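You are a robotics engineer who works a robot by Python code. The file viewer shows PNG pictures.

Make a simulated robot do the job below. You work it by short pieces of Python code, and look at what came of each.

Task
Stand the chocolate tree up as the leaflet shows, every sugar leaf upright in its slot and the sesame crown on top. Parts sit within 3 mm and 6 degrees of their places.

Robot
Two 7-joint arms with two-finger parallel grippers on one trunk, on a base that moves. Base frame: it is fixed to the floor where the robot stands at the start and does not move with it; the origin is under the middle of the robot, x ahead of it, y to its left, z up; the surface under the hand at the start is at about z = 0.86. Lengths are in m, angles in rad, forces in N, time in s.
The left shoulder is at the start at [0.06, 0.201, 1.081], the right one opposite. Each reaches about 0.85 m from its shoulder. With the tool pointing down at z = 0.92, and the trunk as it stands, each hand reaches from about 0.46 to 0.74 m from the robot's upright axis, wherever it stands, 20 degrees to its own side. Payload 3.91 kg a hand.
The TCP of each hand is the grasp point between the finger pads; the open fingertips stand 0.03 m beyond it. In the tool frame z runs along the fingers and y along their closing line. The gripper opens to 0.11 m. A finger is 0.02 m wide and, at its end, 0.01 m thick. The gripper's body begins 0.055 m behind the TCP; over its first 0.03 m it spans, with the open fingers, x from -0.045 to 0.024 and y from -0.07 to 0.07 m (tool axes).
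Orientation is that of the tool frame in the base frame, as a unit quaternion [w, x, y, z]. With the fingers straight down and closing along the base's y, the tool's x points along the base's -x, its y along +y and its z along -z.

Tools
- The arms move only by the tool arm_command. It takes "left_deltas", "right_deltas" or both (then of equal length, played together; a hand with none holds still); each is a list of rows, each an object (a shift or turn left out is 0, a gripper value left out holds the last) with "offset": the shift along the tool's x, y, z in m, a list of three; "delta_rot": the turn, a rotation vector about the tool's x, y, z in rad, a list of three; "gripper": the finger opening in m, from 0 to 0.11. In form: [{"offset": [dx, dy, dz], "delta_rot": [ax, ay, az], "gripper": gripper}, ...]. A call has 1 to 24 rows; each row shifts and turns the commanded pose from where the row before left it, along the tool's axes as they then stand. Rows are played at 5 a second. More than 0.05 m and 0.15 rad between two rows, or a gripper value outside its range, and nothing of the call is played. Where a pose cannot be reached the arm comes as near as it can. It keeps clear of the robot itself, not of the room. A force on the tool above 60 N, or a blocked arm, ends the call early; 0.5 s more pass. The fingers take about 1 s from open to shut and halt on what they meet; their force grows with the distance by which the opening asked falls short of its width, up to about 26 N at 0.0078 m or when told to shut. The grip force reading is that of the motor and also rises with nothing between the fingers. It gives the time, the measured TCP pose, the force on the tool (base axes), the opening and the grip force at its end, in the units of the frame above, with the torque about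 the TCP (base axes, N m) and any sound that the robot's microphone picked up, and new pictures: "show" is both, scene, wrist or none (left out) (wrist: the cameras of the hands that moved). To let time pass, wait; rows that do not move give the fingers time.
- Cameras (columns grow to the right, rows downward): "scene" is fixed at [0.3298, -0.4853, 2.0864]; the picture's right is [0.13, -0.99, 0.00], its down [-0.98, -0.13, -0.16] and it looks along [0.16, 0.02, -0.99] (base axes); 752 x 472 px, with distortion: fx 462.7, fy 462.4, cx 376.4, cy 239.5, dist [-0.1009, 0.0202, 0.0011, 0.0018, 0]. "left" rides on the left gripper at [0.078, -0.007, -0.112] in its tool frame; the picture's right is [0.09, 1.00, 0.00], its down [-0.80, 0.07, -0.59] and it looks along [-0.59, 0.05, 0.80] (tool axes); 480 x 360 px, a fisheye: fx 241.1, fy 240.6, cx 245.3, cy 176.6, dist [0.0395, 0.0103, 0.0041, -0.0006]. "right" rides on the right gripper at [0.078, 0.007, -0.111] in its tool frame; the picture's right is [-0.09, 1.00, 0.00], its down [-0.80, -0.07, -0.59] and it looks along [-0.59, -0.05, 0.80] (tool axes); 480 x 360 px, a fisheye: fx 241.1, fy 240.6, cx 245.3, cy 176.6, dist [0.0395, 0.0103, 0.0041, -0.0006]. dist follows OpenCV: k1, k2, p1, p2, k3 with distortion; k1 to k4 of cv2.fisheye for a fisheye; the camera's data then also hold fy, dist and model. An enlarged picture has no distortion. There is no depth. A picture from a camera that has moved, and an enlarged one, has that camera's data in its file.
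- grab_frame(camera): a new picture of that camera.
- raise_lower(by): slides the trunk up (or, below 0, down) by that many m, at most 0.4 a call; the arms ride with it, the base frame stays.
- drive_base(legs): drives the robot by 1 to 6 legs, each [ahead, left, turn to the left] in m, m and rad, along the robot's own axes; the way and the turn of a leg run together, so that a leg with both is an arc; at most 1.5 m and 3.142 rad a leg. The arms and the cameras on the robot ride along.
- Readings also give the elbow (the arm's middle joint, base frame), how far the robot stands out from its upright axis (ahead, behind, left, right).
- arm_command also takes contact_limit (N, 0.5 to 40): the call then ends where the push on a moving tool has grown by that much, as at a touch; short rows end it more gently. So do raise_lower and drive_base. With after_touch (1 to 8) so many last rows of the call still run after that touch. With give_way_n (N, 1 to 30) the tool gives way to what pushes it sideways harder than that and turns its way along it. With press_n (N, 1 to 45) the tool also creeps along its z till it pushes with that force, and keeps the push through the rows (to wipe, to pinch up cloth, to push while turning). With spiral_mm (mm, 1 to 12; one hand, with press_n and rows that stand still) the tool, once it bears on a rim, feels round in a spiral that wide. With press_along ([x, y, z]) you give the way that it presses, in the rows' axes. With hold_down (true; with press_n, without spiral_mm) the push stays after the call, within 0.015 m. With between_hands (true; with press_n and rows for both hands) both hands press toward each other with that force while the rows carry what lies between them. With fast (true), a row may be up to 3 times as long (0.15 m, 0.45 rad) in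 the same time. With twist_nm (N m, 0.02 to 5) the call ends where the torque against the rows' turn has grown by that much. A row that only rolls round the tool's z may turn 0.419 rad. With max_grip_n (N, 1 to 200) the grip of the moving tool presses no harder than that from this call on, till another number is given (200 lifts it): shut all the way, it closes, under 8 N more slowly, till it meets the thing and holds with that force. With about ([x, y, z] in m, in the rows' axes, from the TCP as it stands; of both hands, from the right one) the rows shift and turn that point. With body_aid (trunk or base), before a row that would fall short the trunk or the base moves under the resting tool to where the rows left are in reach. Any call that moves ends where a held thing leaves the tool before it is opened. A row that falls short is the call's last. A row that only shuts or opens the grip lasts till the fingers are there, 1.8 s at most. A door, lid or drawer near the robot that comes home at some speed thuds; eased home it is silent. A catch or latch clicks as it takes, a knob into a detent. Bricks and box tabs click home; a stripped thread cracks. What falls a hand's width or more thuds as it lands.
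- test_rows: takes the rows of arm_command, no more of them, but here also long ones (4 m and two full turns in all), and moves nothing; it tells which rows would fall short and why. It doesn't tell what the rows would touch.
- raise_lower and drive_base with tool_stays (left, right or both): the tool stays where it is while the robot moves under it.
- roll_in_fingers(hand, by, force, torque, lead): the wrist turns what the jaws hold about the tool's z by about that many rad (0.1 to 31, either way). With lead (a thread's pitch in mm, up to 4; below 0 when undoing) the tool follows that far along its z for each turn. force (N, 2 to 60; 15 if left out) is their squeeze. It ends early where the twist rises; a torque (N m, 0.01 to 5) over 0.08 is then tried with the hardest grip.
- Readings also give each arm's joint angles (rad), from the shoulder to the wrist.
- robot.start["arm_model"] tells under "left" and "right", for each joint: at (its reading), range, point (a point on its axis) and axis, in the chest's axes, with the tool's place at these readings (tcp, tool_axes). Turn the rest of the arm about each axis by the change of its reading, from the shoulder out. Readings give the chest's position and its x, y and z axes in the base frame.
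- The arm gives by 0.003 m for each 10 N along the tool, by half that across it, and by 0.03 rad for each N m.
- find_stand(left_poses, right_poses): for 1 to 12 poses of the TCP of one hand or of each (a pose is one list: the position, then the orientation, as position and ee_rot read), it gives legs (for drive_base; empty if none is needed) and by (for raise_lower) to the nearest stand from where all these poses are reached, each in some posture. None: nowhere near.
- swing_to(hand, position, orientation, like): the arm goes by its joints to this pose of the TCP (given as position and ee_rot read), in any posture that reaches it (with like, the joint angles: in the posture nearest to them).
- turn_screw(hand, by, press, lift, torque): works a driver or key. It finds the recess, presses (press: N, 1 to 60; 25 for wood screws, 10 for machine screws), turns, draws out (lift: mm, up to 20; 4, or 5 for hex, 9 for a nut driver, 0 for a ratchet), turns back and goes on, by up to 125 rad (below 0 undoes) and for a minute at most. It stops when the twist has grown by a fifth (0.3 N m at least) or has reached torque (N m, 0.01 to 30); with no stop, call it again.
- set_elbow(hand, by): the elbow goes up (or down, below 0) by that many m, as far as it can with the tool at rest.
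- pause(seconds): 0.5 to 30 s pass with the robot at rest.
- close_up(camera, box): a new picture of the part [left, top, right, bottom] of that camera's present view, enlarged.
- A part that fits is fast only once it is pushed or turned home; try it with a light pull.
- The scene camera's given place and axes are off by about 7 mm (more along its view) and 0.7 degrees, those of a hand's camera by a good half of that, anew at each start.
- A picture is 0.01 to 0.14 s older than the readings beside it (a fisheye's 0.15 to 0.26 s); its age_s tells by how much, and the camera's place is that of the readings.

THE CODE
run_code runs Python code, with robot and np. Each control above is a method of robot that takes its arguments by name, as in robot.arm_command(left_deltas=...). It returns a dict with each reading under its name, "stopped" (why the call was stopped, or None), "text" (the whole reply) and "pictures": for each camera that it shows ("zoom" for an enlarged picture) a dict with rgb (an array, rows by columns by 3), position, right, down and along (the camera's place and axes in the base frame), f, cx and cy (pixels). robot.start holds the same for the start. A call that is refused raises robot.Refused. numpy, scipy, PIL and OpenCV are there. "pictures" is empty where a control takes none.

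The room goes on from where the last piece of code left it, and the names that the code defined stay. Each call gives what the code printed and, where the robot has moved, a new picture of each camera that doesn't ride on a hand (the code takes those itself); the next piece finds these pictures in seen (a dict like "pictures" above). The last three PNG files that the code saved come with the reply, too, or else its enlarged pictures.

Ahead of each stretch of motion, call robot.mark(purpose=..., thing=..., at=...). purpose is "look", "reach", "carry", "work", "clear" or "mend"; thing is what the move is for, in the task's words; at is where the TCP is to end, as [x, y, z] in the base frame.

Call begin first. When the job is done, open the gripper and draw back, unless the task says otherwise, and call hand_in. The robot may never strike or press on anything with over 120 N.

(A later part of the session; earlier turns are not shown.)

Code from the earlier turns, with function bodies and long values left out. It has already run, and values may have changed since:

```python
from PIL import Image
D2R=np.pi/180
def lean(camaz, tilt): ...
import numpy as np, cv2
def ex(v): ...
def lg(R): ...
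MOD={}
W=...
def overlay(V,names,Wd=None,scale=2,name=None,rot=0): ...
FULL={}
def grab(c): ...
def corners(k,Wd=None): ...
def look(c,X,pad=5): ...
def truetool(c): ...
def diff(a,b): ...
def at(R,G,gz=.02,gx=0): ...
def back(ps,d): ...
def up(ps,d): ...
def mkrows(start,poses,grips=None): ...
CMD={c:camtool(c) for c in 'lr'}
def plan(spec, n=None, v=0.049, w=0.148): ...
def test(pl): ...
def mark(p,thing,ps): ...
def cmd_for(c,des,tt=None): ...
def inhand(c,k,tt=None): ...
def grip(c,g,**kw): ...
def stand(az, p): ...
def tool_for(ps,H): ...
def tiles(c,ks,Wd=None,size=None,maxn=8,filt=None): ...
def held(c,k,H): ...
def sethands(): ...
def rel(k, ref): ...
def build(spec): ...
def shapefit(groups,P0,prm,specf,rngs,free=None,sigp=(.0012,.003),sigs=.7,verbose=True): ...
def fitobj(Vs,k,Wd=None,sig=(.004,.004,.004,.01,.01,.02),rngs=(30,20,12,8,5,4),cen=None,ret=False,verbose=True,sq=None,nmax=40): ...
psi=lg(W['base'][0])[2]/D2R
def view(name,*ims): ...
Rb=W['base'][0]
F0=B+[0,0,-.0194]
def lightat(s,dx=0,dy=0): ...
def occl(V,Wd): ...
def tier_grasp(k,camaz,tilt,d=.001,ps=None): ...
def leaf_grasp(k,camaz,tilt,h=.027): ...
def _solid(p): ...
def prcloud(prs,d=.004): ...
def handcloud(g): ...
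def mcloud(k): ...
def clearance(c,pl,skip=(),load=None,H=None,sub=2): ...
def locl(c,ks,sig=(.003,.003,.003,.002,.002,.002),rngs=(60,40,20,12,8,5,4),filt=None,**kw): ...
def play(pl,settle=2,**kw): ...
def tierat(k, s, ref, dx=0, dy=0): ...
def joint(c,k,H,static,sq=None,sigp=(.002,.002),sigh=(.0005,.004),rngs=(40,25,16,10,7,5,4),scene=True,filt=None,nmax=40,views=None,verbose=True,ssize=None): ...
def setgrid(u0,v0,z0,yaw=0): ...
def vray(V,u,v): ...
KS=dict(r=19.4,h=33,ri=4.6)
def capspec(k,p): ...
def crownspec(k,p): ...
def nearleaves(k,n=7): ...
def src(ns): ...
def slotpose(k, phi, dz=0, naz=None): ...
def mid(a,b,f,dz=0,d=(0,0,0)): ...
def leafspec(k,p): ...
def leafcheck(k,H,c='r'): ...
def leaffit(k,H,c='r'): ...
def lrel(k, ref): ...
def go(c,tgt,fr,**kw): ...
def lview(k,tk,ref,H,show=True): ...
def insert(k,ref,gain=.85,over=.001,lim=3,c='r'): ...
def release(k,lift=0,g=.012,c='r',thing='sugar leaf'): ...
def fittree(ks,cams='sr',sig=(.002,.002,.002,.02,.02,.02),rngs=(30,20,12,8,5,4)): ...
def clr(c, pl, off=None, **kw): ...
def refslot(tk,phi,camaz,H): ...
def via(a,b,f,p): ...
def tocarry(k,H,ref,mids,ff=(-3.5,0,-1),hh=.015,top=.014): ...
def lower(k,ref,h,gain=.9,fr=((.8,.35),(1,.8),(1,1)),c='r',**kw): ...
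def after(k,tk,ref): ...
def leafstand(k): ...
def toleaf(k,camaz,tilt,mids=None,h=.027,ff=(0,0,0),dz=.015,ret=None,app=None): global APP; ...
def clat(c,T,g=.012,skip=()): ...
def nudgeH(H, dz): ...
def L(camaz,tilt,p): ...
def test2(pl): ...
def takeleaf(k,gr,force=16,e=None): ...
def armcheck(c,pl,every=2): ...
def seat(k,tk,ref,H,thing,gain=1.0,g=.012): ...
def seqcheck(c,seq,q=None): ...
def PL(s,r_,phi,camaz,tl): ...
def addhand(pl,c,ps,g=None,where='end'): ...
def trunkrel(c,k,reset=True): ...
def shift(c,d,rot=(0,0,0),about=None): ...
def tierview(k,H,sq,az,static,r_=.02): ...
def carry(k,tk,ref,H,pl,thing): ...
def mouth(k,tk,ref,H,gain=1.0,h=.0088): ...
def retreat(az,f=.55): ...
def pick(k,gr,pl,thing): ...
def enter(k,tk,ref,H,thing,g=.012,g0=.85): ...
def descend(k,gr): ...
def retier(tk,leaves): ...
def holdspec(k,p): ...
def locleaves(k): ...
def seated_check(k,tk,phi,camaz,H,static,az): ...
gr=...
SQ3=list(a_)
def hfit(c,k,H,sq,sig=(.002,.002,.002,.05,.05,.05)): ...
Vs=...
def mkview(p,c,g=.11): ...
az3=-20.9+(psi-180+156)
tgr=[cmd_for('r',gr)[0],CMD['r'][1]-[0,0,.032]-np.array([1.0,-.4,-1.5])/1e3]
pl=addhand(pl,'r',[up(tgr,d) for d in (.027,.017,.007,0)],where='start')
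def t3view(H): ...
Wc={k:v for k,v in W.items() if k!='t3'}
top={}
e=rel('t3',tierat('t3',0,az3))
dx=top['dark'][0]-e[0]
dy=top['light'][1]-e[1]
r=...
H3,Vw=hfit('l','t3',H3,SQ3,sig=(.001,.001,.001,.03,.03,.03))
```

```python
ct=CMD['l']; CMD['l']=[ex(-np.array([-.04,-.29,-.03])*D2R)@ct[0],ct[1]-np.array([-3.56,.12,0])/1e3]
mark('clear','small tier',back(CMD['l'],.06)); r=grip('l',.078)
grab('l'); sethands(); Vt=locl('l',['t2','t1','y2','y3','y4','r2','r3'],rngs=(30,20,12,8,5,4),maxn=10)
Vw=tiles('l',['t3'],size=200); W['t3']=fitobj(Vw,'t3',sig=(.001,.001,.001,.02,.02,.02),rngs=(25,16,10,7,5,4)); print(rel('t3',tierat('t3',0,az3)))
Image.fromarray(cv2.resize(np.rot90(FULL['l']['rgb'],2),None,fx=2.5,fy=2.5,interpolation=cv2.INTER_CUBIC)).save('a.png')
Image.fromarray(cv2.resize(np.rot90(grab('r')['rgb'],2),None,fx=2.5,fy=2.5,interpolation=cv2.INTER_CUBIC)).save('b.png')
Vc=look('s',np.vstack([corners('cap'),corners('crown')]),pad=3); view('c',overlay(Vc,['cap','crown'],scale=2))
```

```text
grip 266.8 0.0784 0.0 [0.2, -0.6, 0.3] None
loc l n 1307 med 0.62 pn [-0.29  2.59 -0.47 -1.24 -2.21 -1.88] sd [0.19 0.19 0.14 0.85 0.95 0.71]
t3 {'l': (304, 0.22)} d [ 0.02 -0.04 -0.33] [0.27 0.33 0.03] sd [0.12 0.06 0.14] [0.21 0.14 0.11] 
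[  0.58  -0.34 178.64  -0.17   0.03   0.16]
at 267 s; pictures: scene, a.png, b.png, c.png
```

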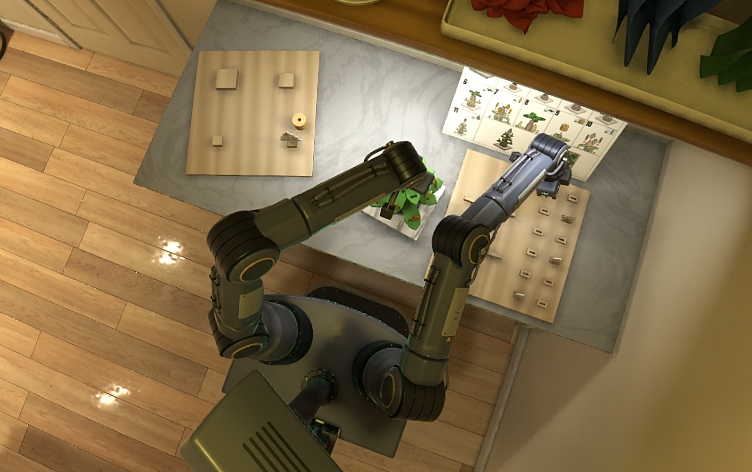

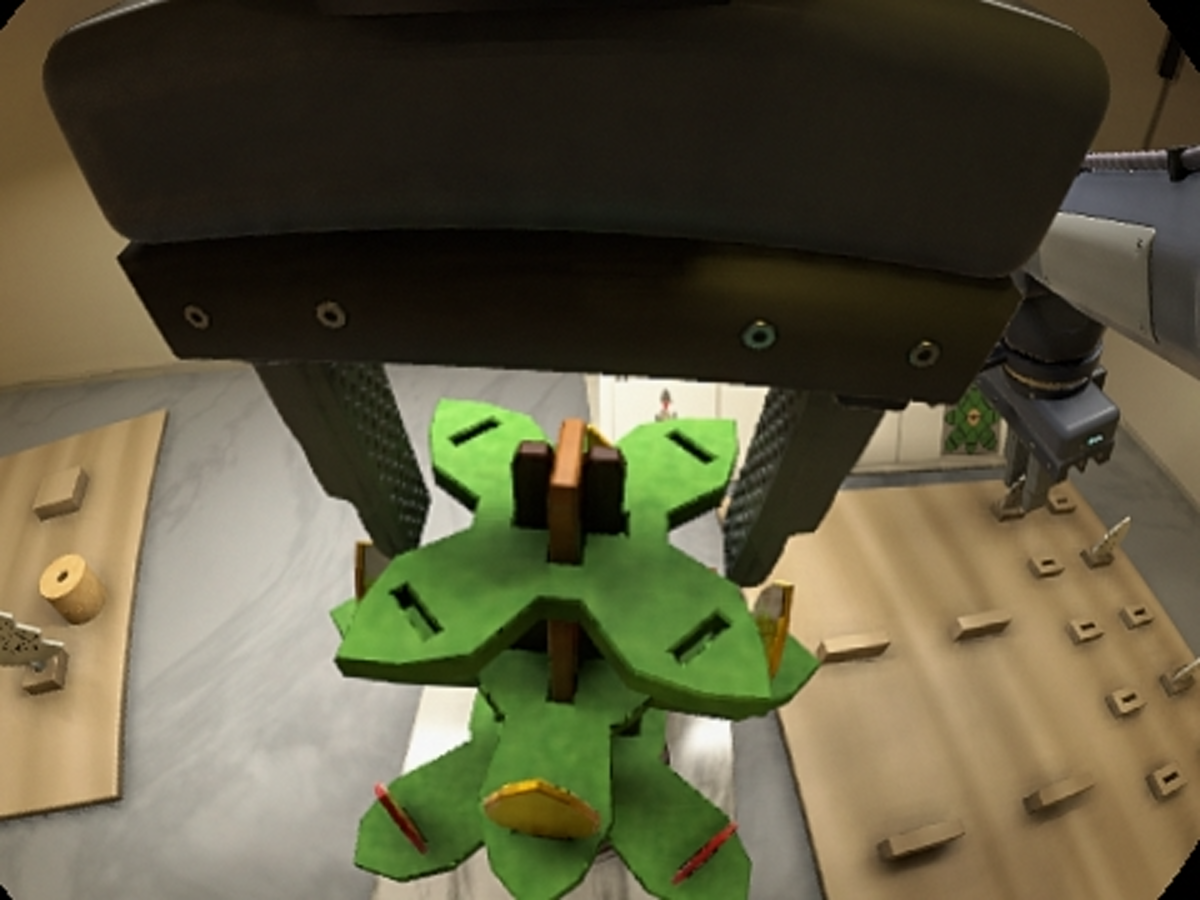

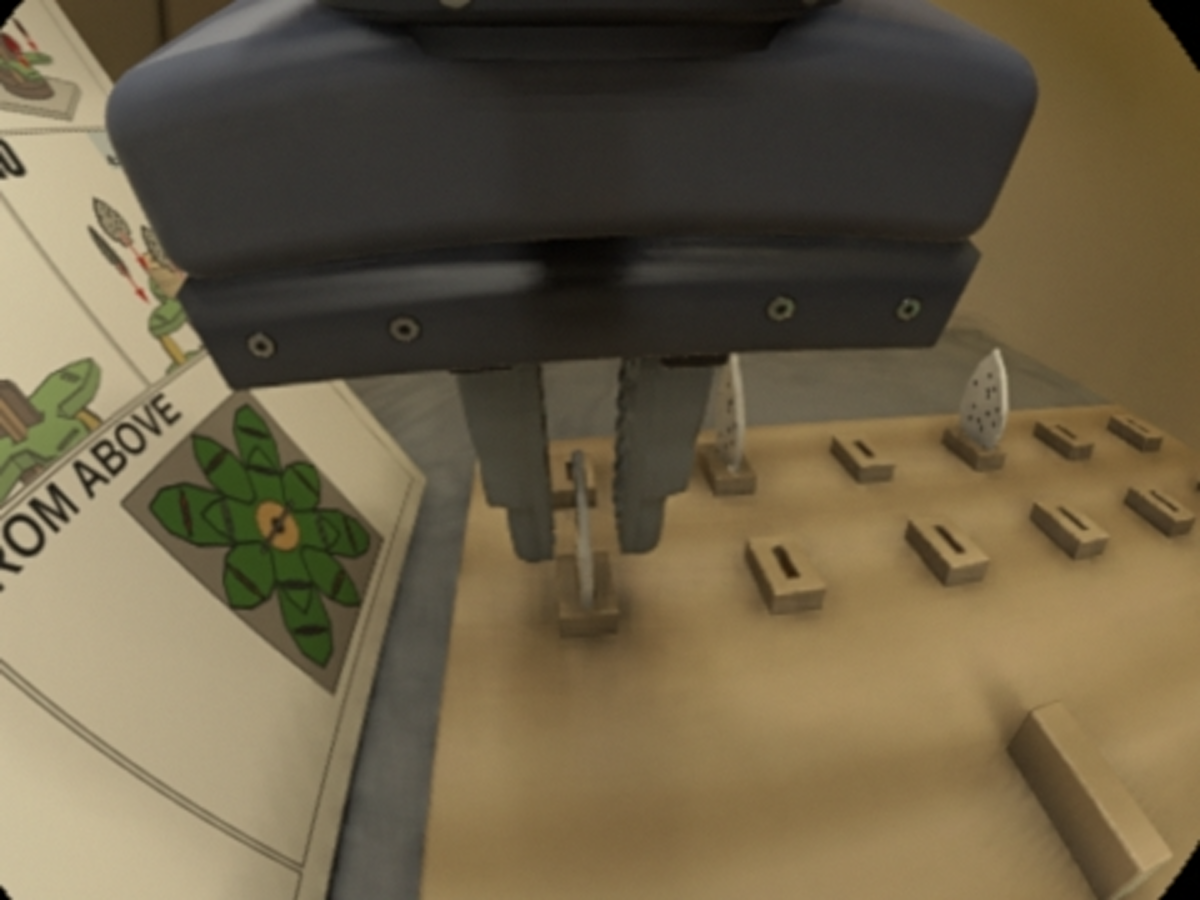

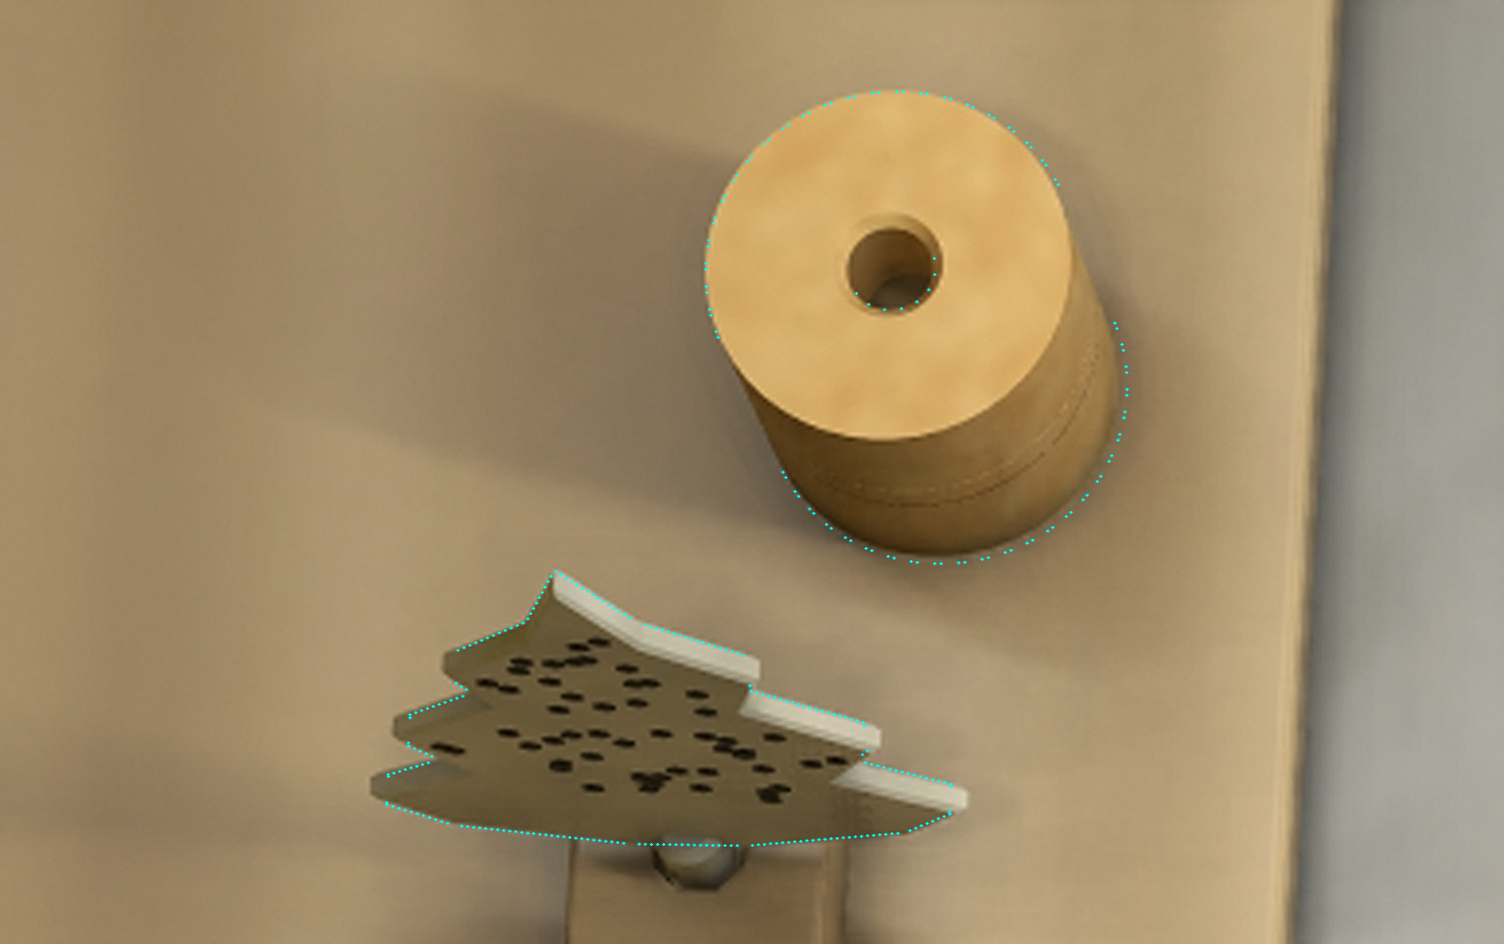

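```python
Vl=tiles('l',['cap']); Vcs=tiles('s',['cap']); Vl2=tiles('l',['crown']); Vs2=tiles('s',['crown'])
KS['h']=31.5; MOD['cap']=build(capspec('cap',KS)); W['cap'][1][2]=.8652+KS['h']/1e3
res=shapefit({('a','cap'):Vl+Vcs},{('a','cap'):W['cap']},KS,capspec,(20,12,8,5,4),free=['r','h','ri'],sigp=(.002,.0005),sigs=1.5); W['cap']=res[('a','cap')]; print(W['cap'][1],W['cap'][1][2]-KS['h']/1e3)
view('a',*[overlay(v,['cap','crown'],scale=1.3,rot=2) for v in (Vl+Vl2)[:3]]); view('b',overlay(Vcs[0],['cap','crown'],scale=2))
def cap_grasp(camaz,tilt,hb=.013): return at(lean(camaz,tilt),W['cap'][1]+[0,0,-KS['h']/1e3+hb],.03,0)
for ca,tl in [(-162,5),(-162,10),(-162,15),(-140,10)]:
    g=cap_grasp(ca,tl); print(ca,tl,end=' '); clat('l',g,g=.06,skip=('cap',))
```

```text
('a', 'cap') 84 med 0.27 [0.5 0.7 1.3 0.  0.  0. ]
{'r': 19.18, 'h': 32.43, 'ri': 5.03}
[ 0.821 -0.023  0.898] 0.8655630929736461
-162 5 l 3 table:12 table:22 crown:40
-162 10 l 3 table:11 crown:20 crown:33
-162 15 l 3 crown:10 crown:12 crown:26
-140 10 l 3 crown:6 crown:14 crown:19
at 267 s; pictures: a.png, b.png
```

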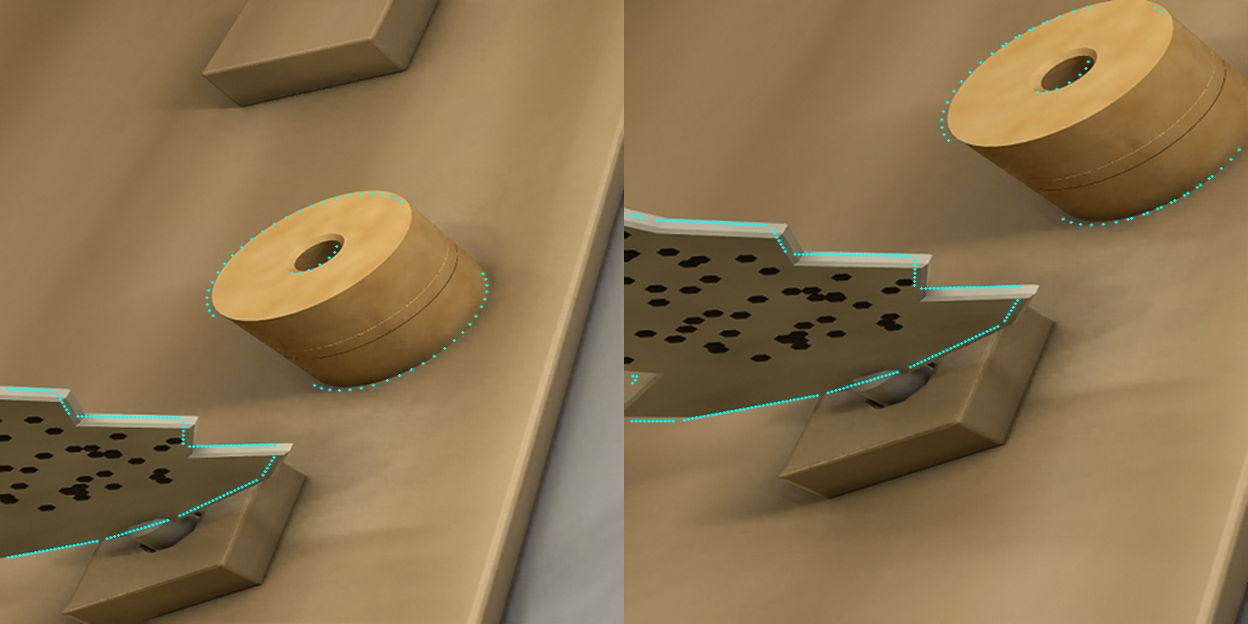

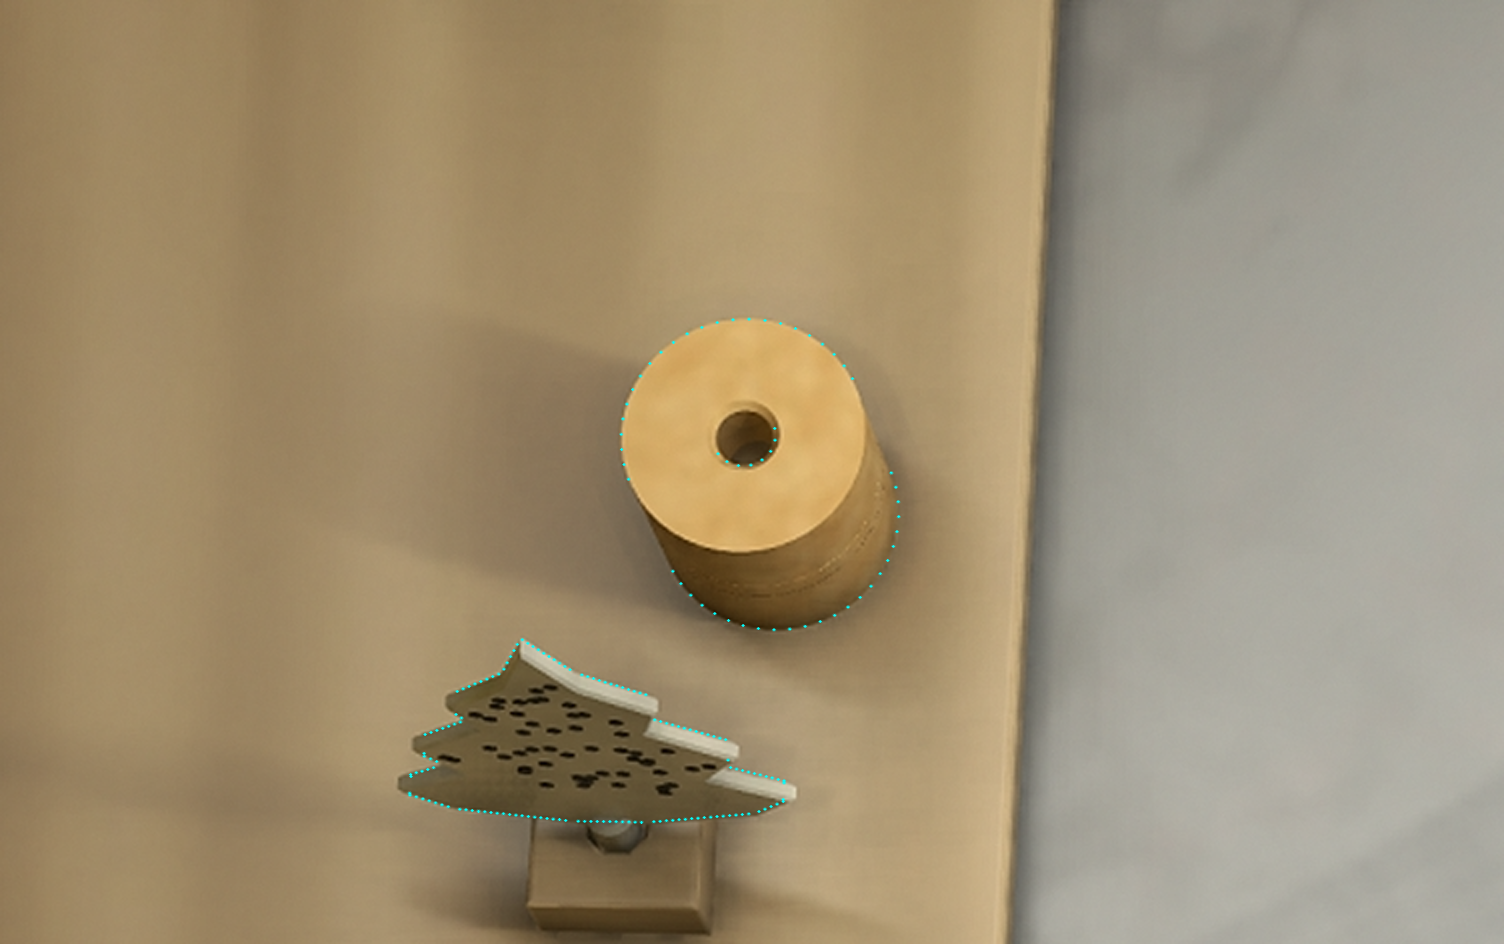

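```python
gc=cap_grasp(-162,8); c0=CMD['l']; prec=up(gc,.035)
a=[back(c0,.025),back(c0,.052)]
pl=plan({'l':(a+[via(c0,prec,.3,(.735,-.25,1.135)),via(c0,prec,.9,(.81,-.06,1.03)),up(prec,.03),prec],.06,(.3,.7))})
test(pl); clr('l',pl,off=(0,0,0)); armcheck('l',pl)
```

```text
14 rows: every row is in reach
l 14 t3:3 t3:10 dark:21 light:16 dark:40 - - - - crown:57 crown:43 cap:43 cap:24 cap:18
arm axis to tree 0.141 shelf 0.118 wall 0.672; joint margin 0.74 (j6) ikerr 0.0000 q [-0.05  0.82 -0.32  1.23 -0.17  0.92  0.24] elbow [ 0.52 -0.06  1.3 ]
at 267 s; pictures: scene
```

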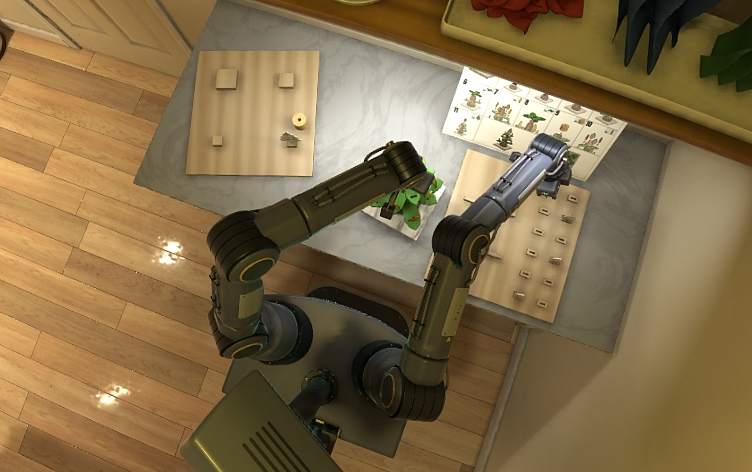

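```python
a=[back(c0,.03),back(c0,.062)]
pl=plan({'l':(a+[via(c0,prec,.3,(.735,-.25,1.15)),via(c0,prec,.9,(.812,-.06,1.035)),up(prec,.03),prec],.06,(.3,.7))})
clr('l',pl,off=(0,0,0)); mark('reach','cap',gc); r=play(pl,settle=3)
Vt=locl('l',['cap','crown']); print(diff(truetool('l'),prec))
view('a',overlay(look('l',np.vstack([corners('cap'),corners('crown')]),pad=10),['cap','crown'],scale=2,rot=2))
retier('t3',[]); print(rel('t3',tierat('t3',0,az3))); retier('t2',['y1','y2','y3','y4']); print(rel('t2',tierat('t2',0,-99.7)))
def trunktop():
    Vs=tiles('s',['dark','light']); top={}
    W['dark']=stand(180+psi,F0); W['light']=lightat(0)
    for j in ['dark','light']:
        W[j]=ps=fitobj(Vs,j,sig=(.0004,.0004,.0001,.005,.005,.005),cen=np.zeros(3),rngs=(16,12,8,5,4),verbose=False); top[j]=(Rb.T@(ps[1]+ps[0][:,0]*.2116-F0)*1e3).round(2)
    print(top); return top
top=trunktop()
Vs=look('s',corners('t1'),pad=3); view('b',overlay(Vs,['t1','t2','t3','r1','r2','r3','r4','y1','y2','y3','y4','dark','light'],scale=2))
```

```text
l 14 t3:2 t3:11 dark:27 light:28 dark:44 - - - - - crown:45 crown:43 cap:24 cap:18
left t 270.8 err [-1.55 -0.09 -1.52 -0.01 -0.23 -0.28] F [0.1, 0.4, -0.1] M [0.0, -0.01, -0.02] g 0.0605 0.0 q [-0.04  0.81 -0.3   1.25 -0.18  0.9   0.24] cz 1.081
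loc l n 422 med 0.83 pn [ 0.1   1.28 -0.47 -1.63 -0.15  1.78] sd [0.12 0.21 0.2  1.41 0.82 1.  ]
[-2.02  1.06 -0.88 -0.1  -0.24 -0.18]
t3 {'s': (313, 0.44)} d [ 0.51 -0.41  0.01] [0.01 0.01 0.19] sd [0.06 0.06 0.1 ] [0.11 0.11 0.08] 
[  1.15  -0.66 178.65  -0.16   0.04   0.34]
t2 {'s': (230, 0.17)} d [ 0.33 -0.22  0.  ] [-0.01 -0.01  0.18] sd [0.06 0.06 0.1 ] [0.11 0.11 0.05] 
[  0.38  -0.4  118.58   0.04   0.35  -0.85]
{'dark': array([ -0.22,  -0.52, 211.6 ]), 'light': array([ -0.23,  -0.48, 211.6 ])}
at 271 s; pictures: scene, a.png, b.png
```

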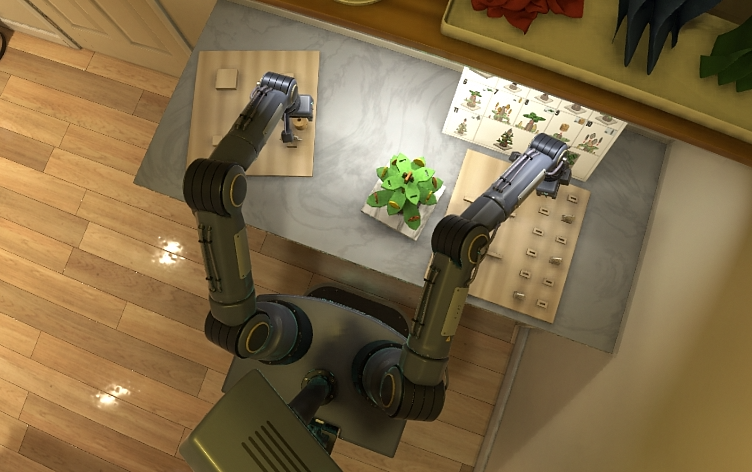

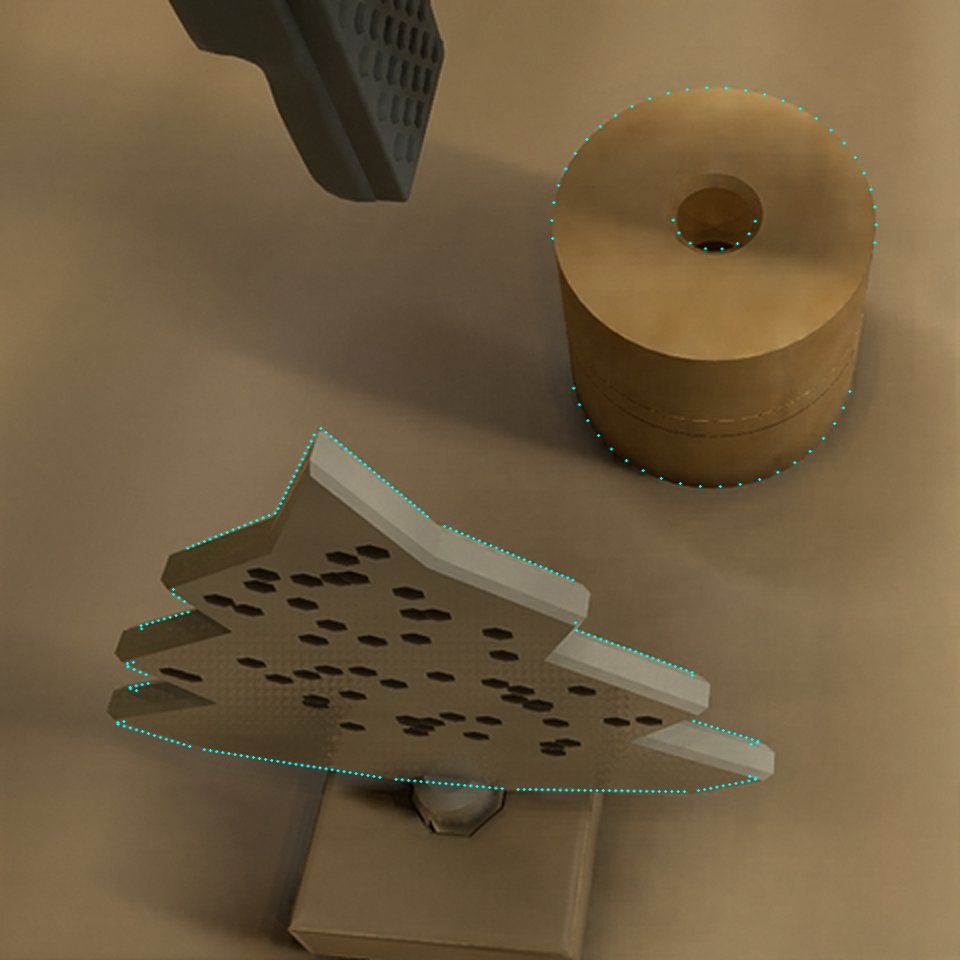

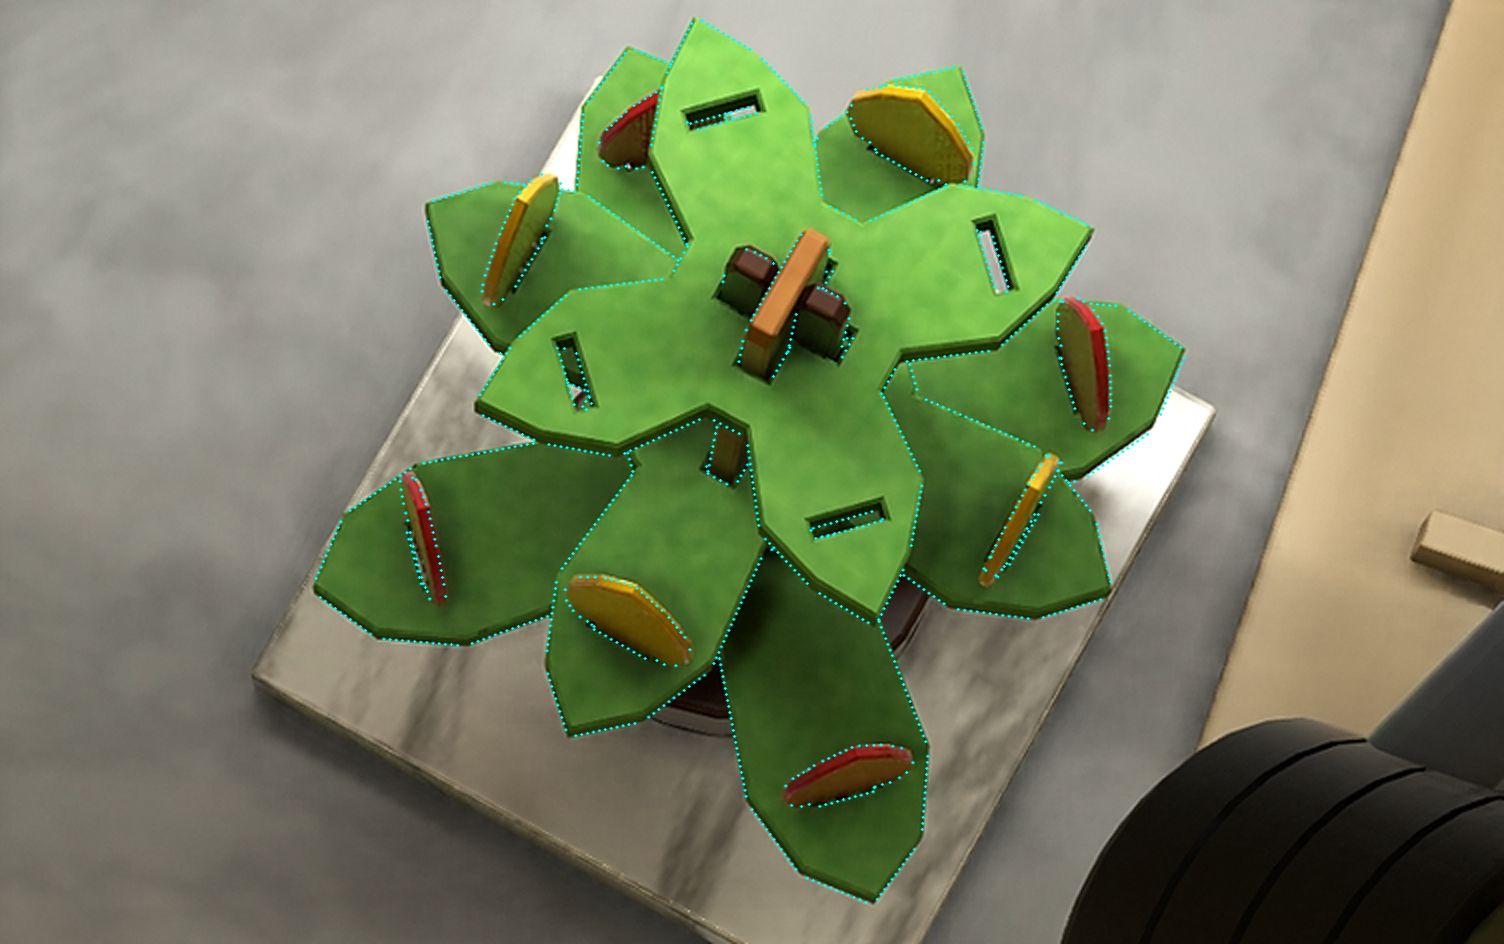

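```python
GC={('a','crown'):tiles('l',['crown'])+Vs2}
tgc=cmd_for('l',gc); tgc=[tgc[0],gc[1]+.8*(tgc[1]-gc[1])]; ps=[up(tgc,d) for d in (.025,.010,0)]
r=play({'l':(mkrows(CMD['l'],ps),ps,None)},settle=3)
Vt=locl('l',['cap','crown']); e=diff(truetool('l'),gc); print(e); GC[('a','crown')]+=tiles('l',['crown'])
if np.abs(e[:3]).max()<3:
    r=grip('l',0,max_grip_n=15); locl('l',['crown']); Hc=inhand('l','cap'); print(Hc[1]); Hc[1][1]=0
    SQC=list(Hc[0].T@[0,1,0]); Hc,Vw=hfit('l','cap',Hc,SQC,sig=(.001,.001,.0005,.005,.005,.0001)); print(Hc[1],W['cap'][1],lg(W['cap'][0])/D2R)
view('a',overlay(look('l',np.vstack([corners('cap'),corners('crown')]),pad=10),['cap','crown'],scale=2,rot=2))
```

```text
left t 272.1 err [ 0.16  1.72  0.05 -0.12 -0.46 -0.01] F [0.3, -0.2, 0.1] M [0.03, 0.0, -0.02] g 0.0605 0.1 q [-0.02  0.87 -0.3   1.25 -0.18  0.84  0.25] cz 1.081
loc l n 524 med 0.95 pn [ 0.73  0.12 -0.82 -2.16  1.47  3.17] sd [0.11 0.19 0.15 1.48 0.85 1.06]
[ 1.73  0.93  0.89 -0.14 -0.13  0.35]
grip 274.6 0.0361 15.1 [0.0, -0.1, 0.4] None
loc l n 415 med 1.08 pn [ 0.54 -0.98  0.56 -1.81 -0.    2.49] sd [0.23 0.27 0.27 1.68 1.53 1.34]
[-0.0007  0.001   0.0131]
cap {'l': (38, 0.28)} d [0.27 0.13 0.35] [ 0.36  0.04 -0.  ] sd [0.2  0.11 0.35] [0.2  0.22 0.01] [-0.031]
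[-0.001  -0.0001  0.0128] [ 0.8216 -0.0239  0.8983] [ 0.3616  0.0413 -0.    ]
at 275 s; pictures: scene, a.png
```

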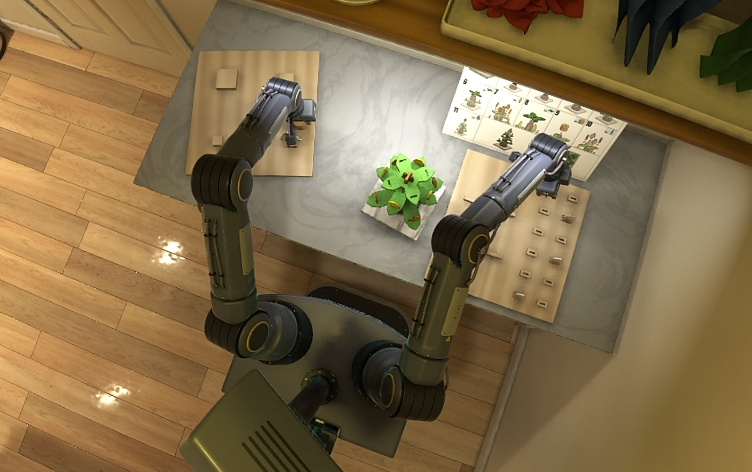

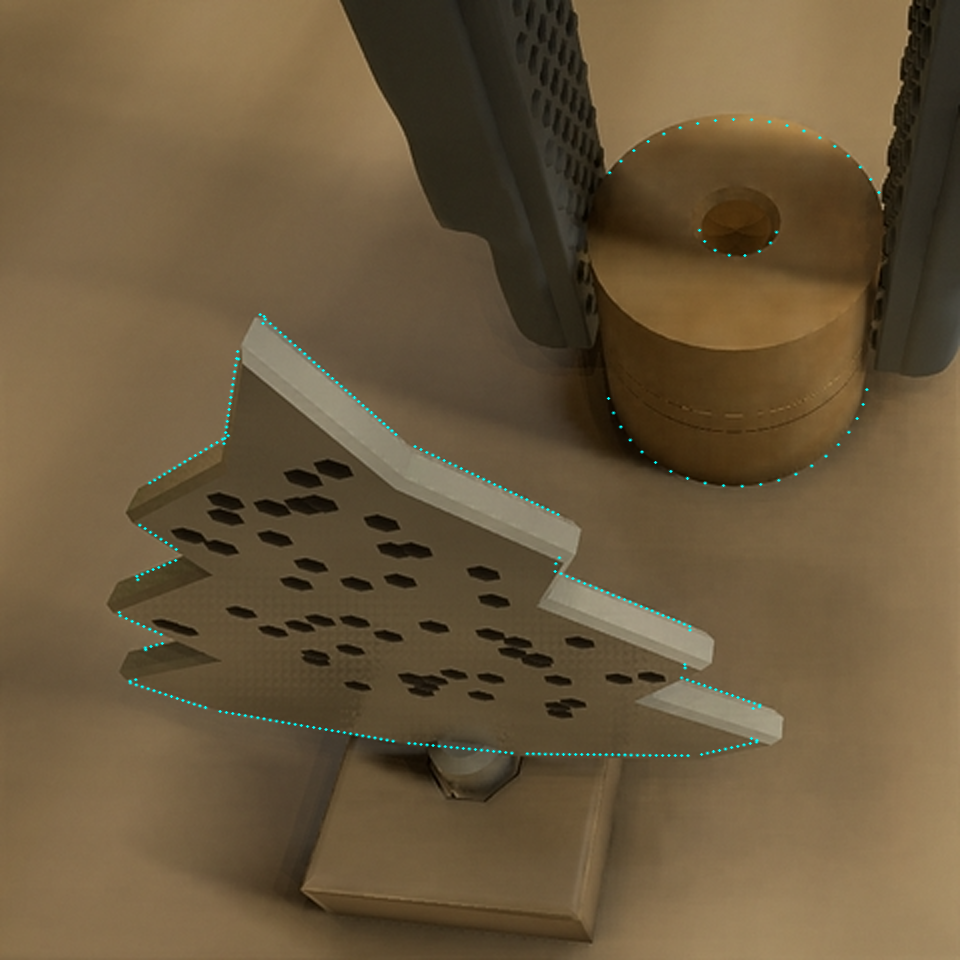

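```python
def capat(s,R=None): return [np.eye(3) if R is None else R,F0+Rb@np.array([-.00022,-.0005,s+KS['h']/1e3])]
hov=tool_for(capat(.222),Hc); hov=[hov[0],hov[1]-np.array([-3,.5,.5])/1e3]; c0=CMD['l']
a=[up(c0,.015),[c0[0],c0[1]+[.002,-.003,.045]]]
pl=plan({'l':(a+[via(c0,hov,.2,(.812,-.075,1.05)),via(c0,hov,.7,(.75,-.25,1.165)),via(c0,hov,.97,hov[1]+[.003,.03,.018]),hov],None)})
test(pl); clr('l',pl,off=(-3,.5,.5),load='cap',H=Hc); armcheck('l',pl)
```

```text
14 rows: every row is in reach
l 14 table:6 table:23 crown:36 crown:43 - - - - - - dark:38 dark:26 dark:15 light:10
arm axis to tree 0.189 shelf 0.089 wall 0.657; joint margin 0.57 (j6) ikerr 0.0000 q [-0.8   0.74 -0.27  1.12 -0.22  1.4   0.94] elbow [ 0.43 -0.19  1.37]
at 275 s; pictures: scene
```

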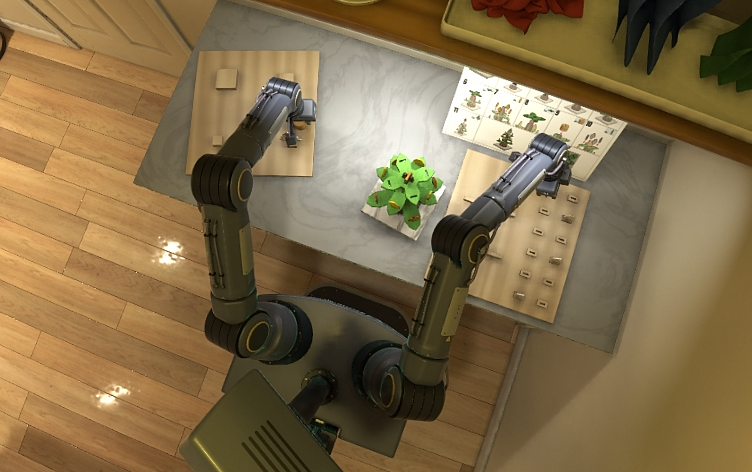

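```python
mark('carry','cap',tool_for(capat(.196),Hc)); r=play(pl,settle=4)
def capview(H,fit=True):
    held('l','cap',H); sethands(); Vt=locl('l',['t3','t2'],rngs=(40,25,16,10,7,5,4),maxn=10)
    if fit: H,Vw=hfit('l','cap',H,SQC,sig=(.0007,.0007,.0007,.006,.006,.0001))
    held('l','cap',H); print('cap',rel('cap',capat(0)),H[1].round(4))
    X=np.array([W['cap'][1]+[a,b,c_] for a in(-.025,.025) for b in(-.025,.025) for c_ in(-.06,.0)])
    V=look('l',X,pad=2); view('a',overlay(V,['cap','t3','dark','light'],scale=2,rot=2)); return H
Hc=capview(Hc)
Vr=look('r',corners('t3'),pad=5) if False else None
```

```text
left t 279.1 err [-2.42 -1.92 -0.39  0.07 -0.17 -0.08] F [0.1, 0.1, -0.8] M [-0.01, 0.01, 0.02] g 0.036 14.6 q [-0.8   0.73 -0.25  1.13 -0.24  1.4   0.96] cz 1.0811
loc l n 1238 med 0.55 pn [ 1.05 -1.5  -0.86  0.57  0.94  0.27] sd [0.25 0.22 0.17 0.98 1.09 0.8 ]
cap {'l': (47, 0.29)} d [-0.91 -0.21  1.85] [-0.11 -0.22  0.  ] sd [0.16 0.09 0.22] [0.22 0.25 0.01] [-0.033]
cap [  0.75  -4.04 223.2    0.06  -0.33  -0.07] [-0.0003  0.0001  0.0108]
at 279 s; pictures: scene, a.png
```

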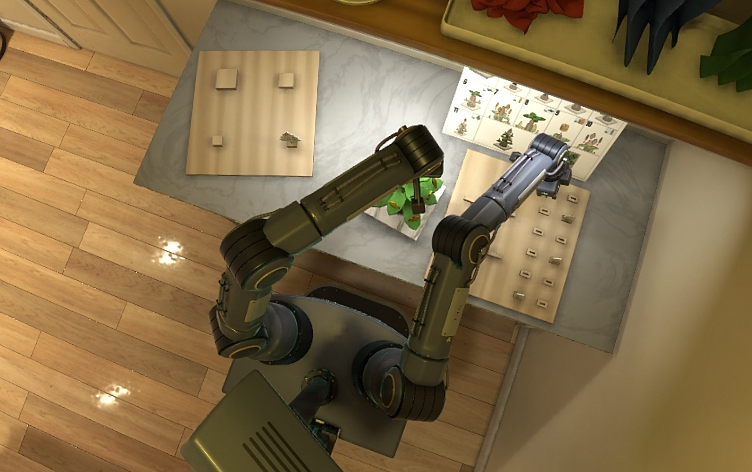

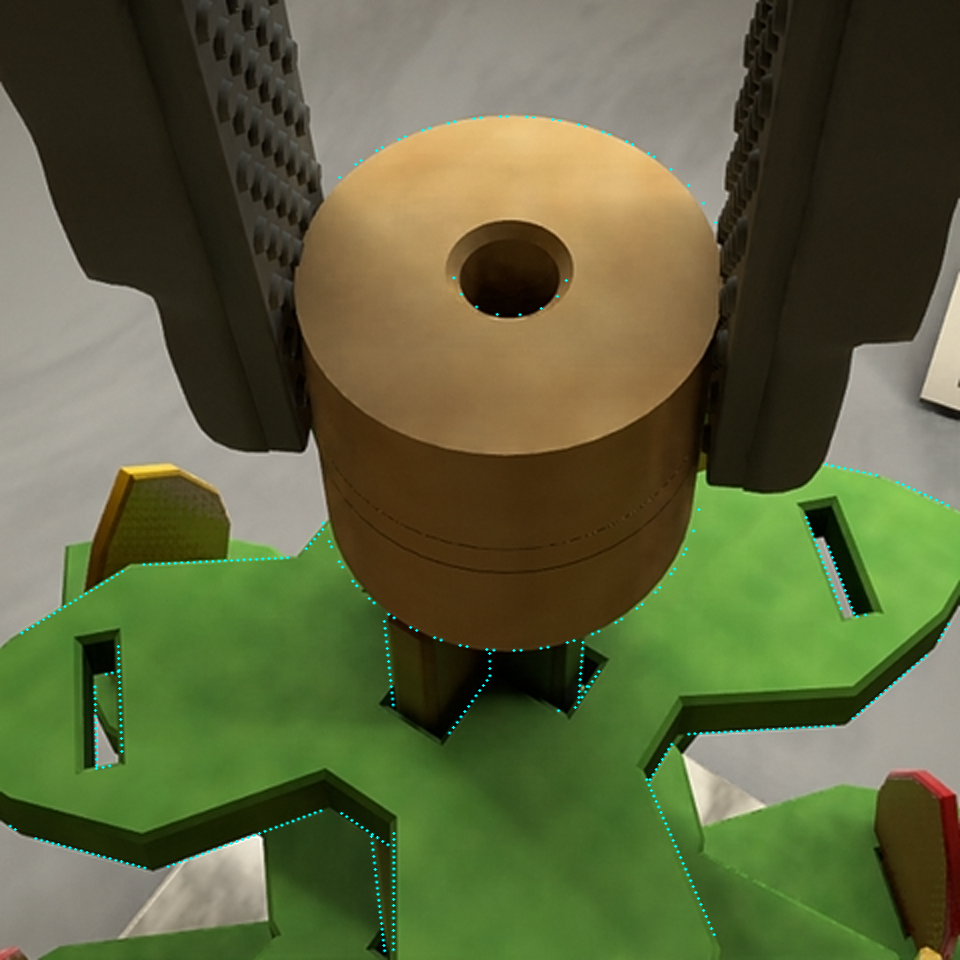

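```python
KS.update(r=19.4,h=33.0); MOD['cap']=build(capspec('cap',KS))
Hc=[Hc[0],np.array([-.001,-.0001,.0128])]
Hc=capview(Hc); Hc=capview(Hc)
```

```text
loc l n 1239 med 0.53 pn [ 1.09 -1.47 -0.91  0.37  1.07  0.36] sd [0.24 0.22 0.17 0.99 1.08 0.8 ]
cap {'l': (47, 0.13)} d [-0.07  0.27  0.75] [-0.   -0.28  0.  ] sd [0.15 0.09 0.21] [0.21 0.25 0.01] [-0.035]
cap [  1.54  -3.46 221.42   0.09  -0.6   -0.07] [-0.0011  0.0002  0.012 ]
loc l n 1241 med 0.53 pn [ 1.08 -1.47 -0.91  0.36  1.05  0.36] sd [0.24 0.22 0.17 0.99 1.09 0.8 ]
cap {'l': (47, 0.11)} d [-0.06 -0.03  0.04] [ 0.06 -0.22  0.  ] sd [0.15 0.09 0.21] [0.21 0.24 0.01] [-0.035]
cap [  1.42  -3.53 221.46   0.18  -0.81  -0.07] [-0.0009  0.0002  0.012 ]
at 279 s; pictures: a.png
```

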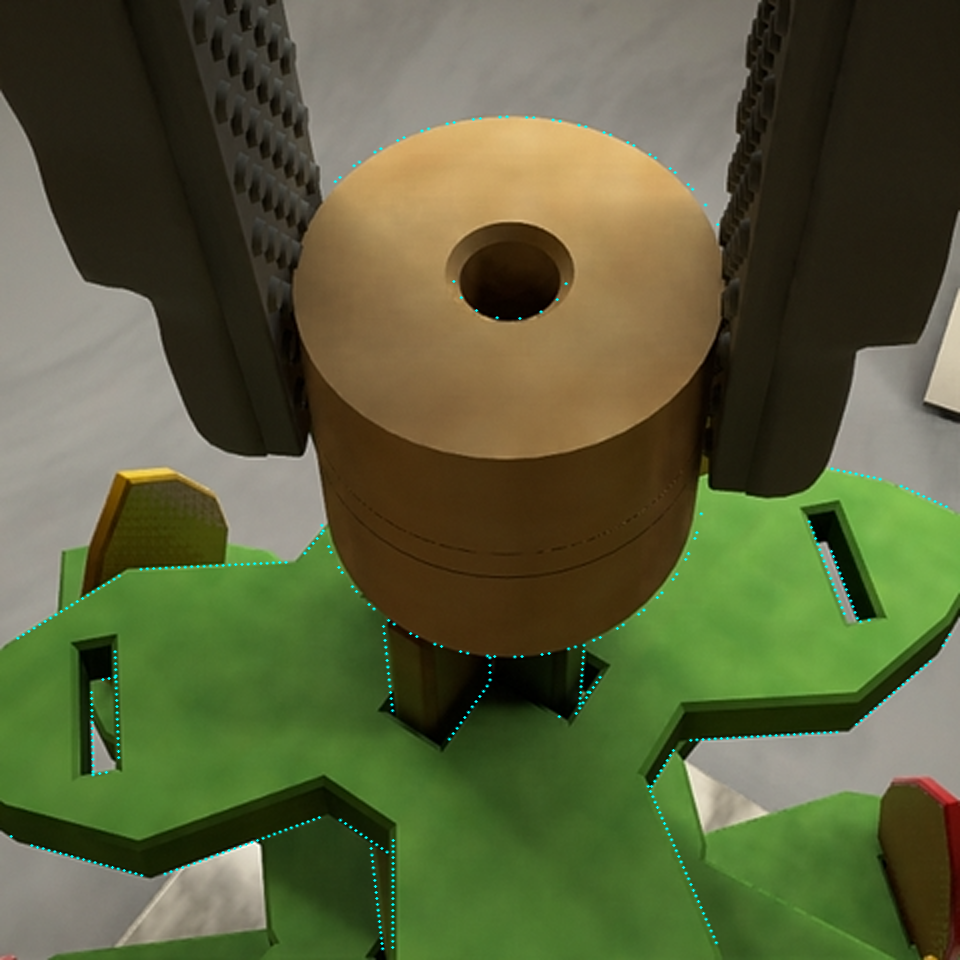

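```python
r=go('l',shift('l',(-1.5,3.2,-8.0),(0,.3,0),W['cap'][1]),[(.6,.35),(1,.8),(1,1)],settle=3)
Hc=capview(Hc,fit=False)
```

```text
left t 280.4 err [-1.98 -0.35 -2.83  0.06 -0.5  -0.03] F [0.3, -0.1, 0.4] M [0.02, -0.01, -0.02] g 0.036 14.7 q [-0.8   0.72 -0.25  1.18 -0.24  1.37  0.96] cz 1.0811
loc l n 1222 med 0.51 pn [-0.12 -1.09  0.66  0.82  1.47 -0.64] sd [0.22 0.21 0.16 0.98 1.05 0.79]
cap [ -1.1    1.43 212.58   0.24  -0.8   -0.07] [-0.0009  0.0002  0.012 ]
at 280 s; pictures: scene, a.png
```

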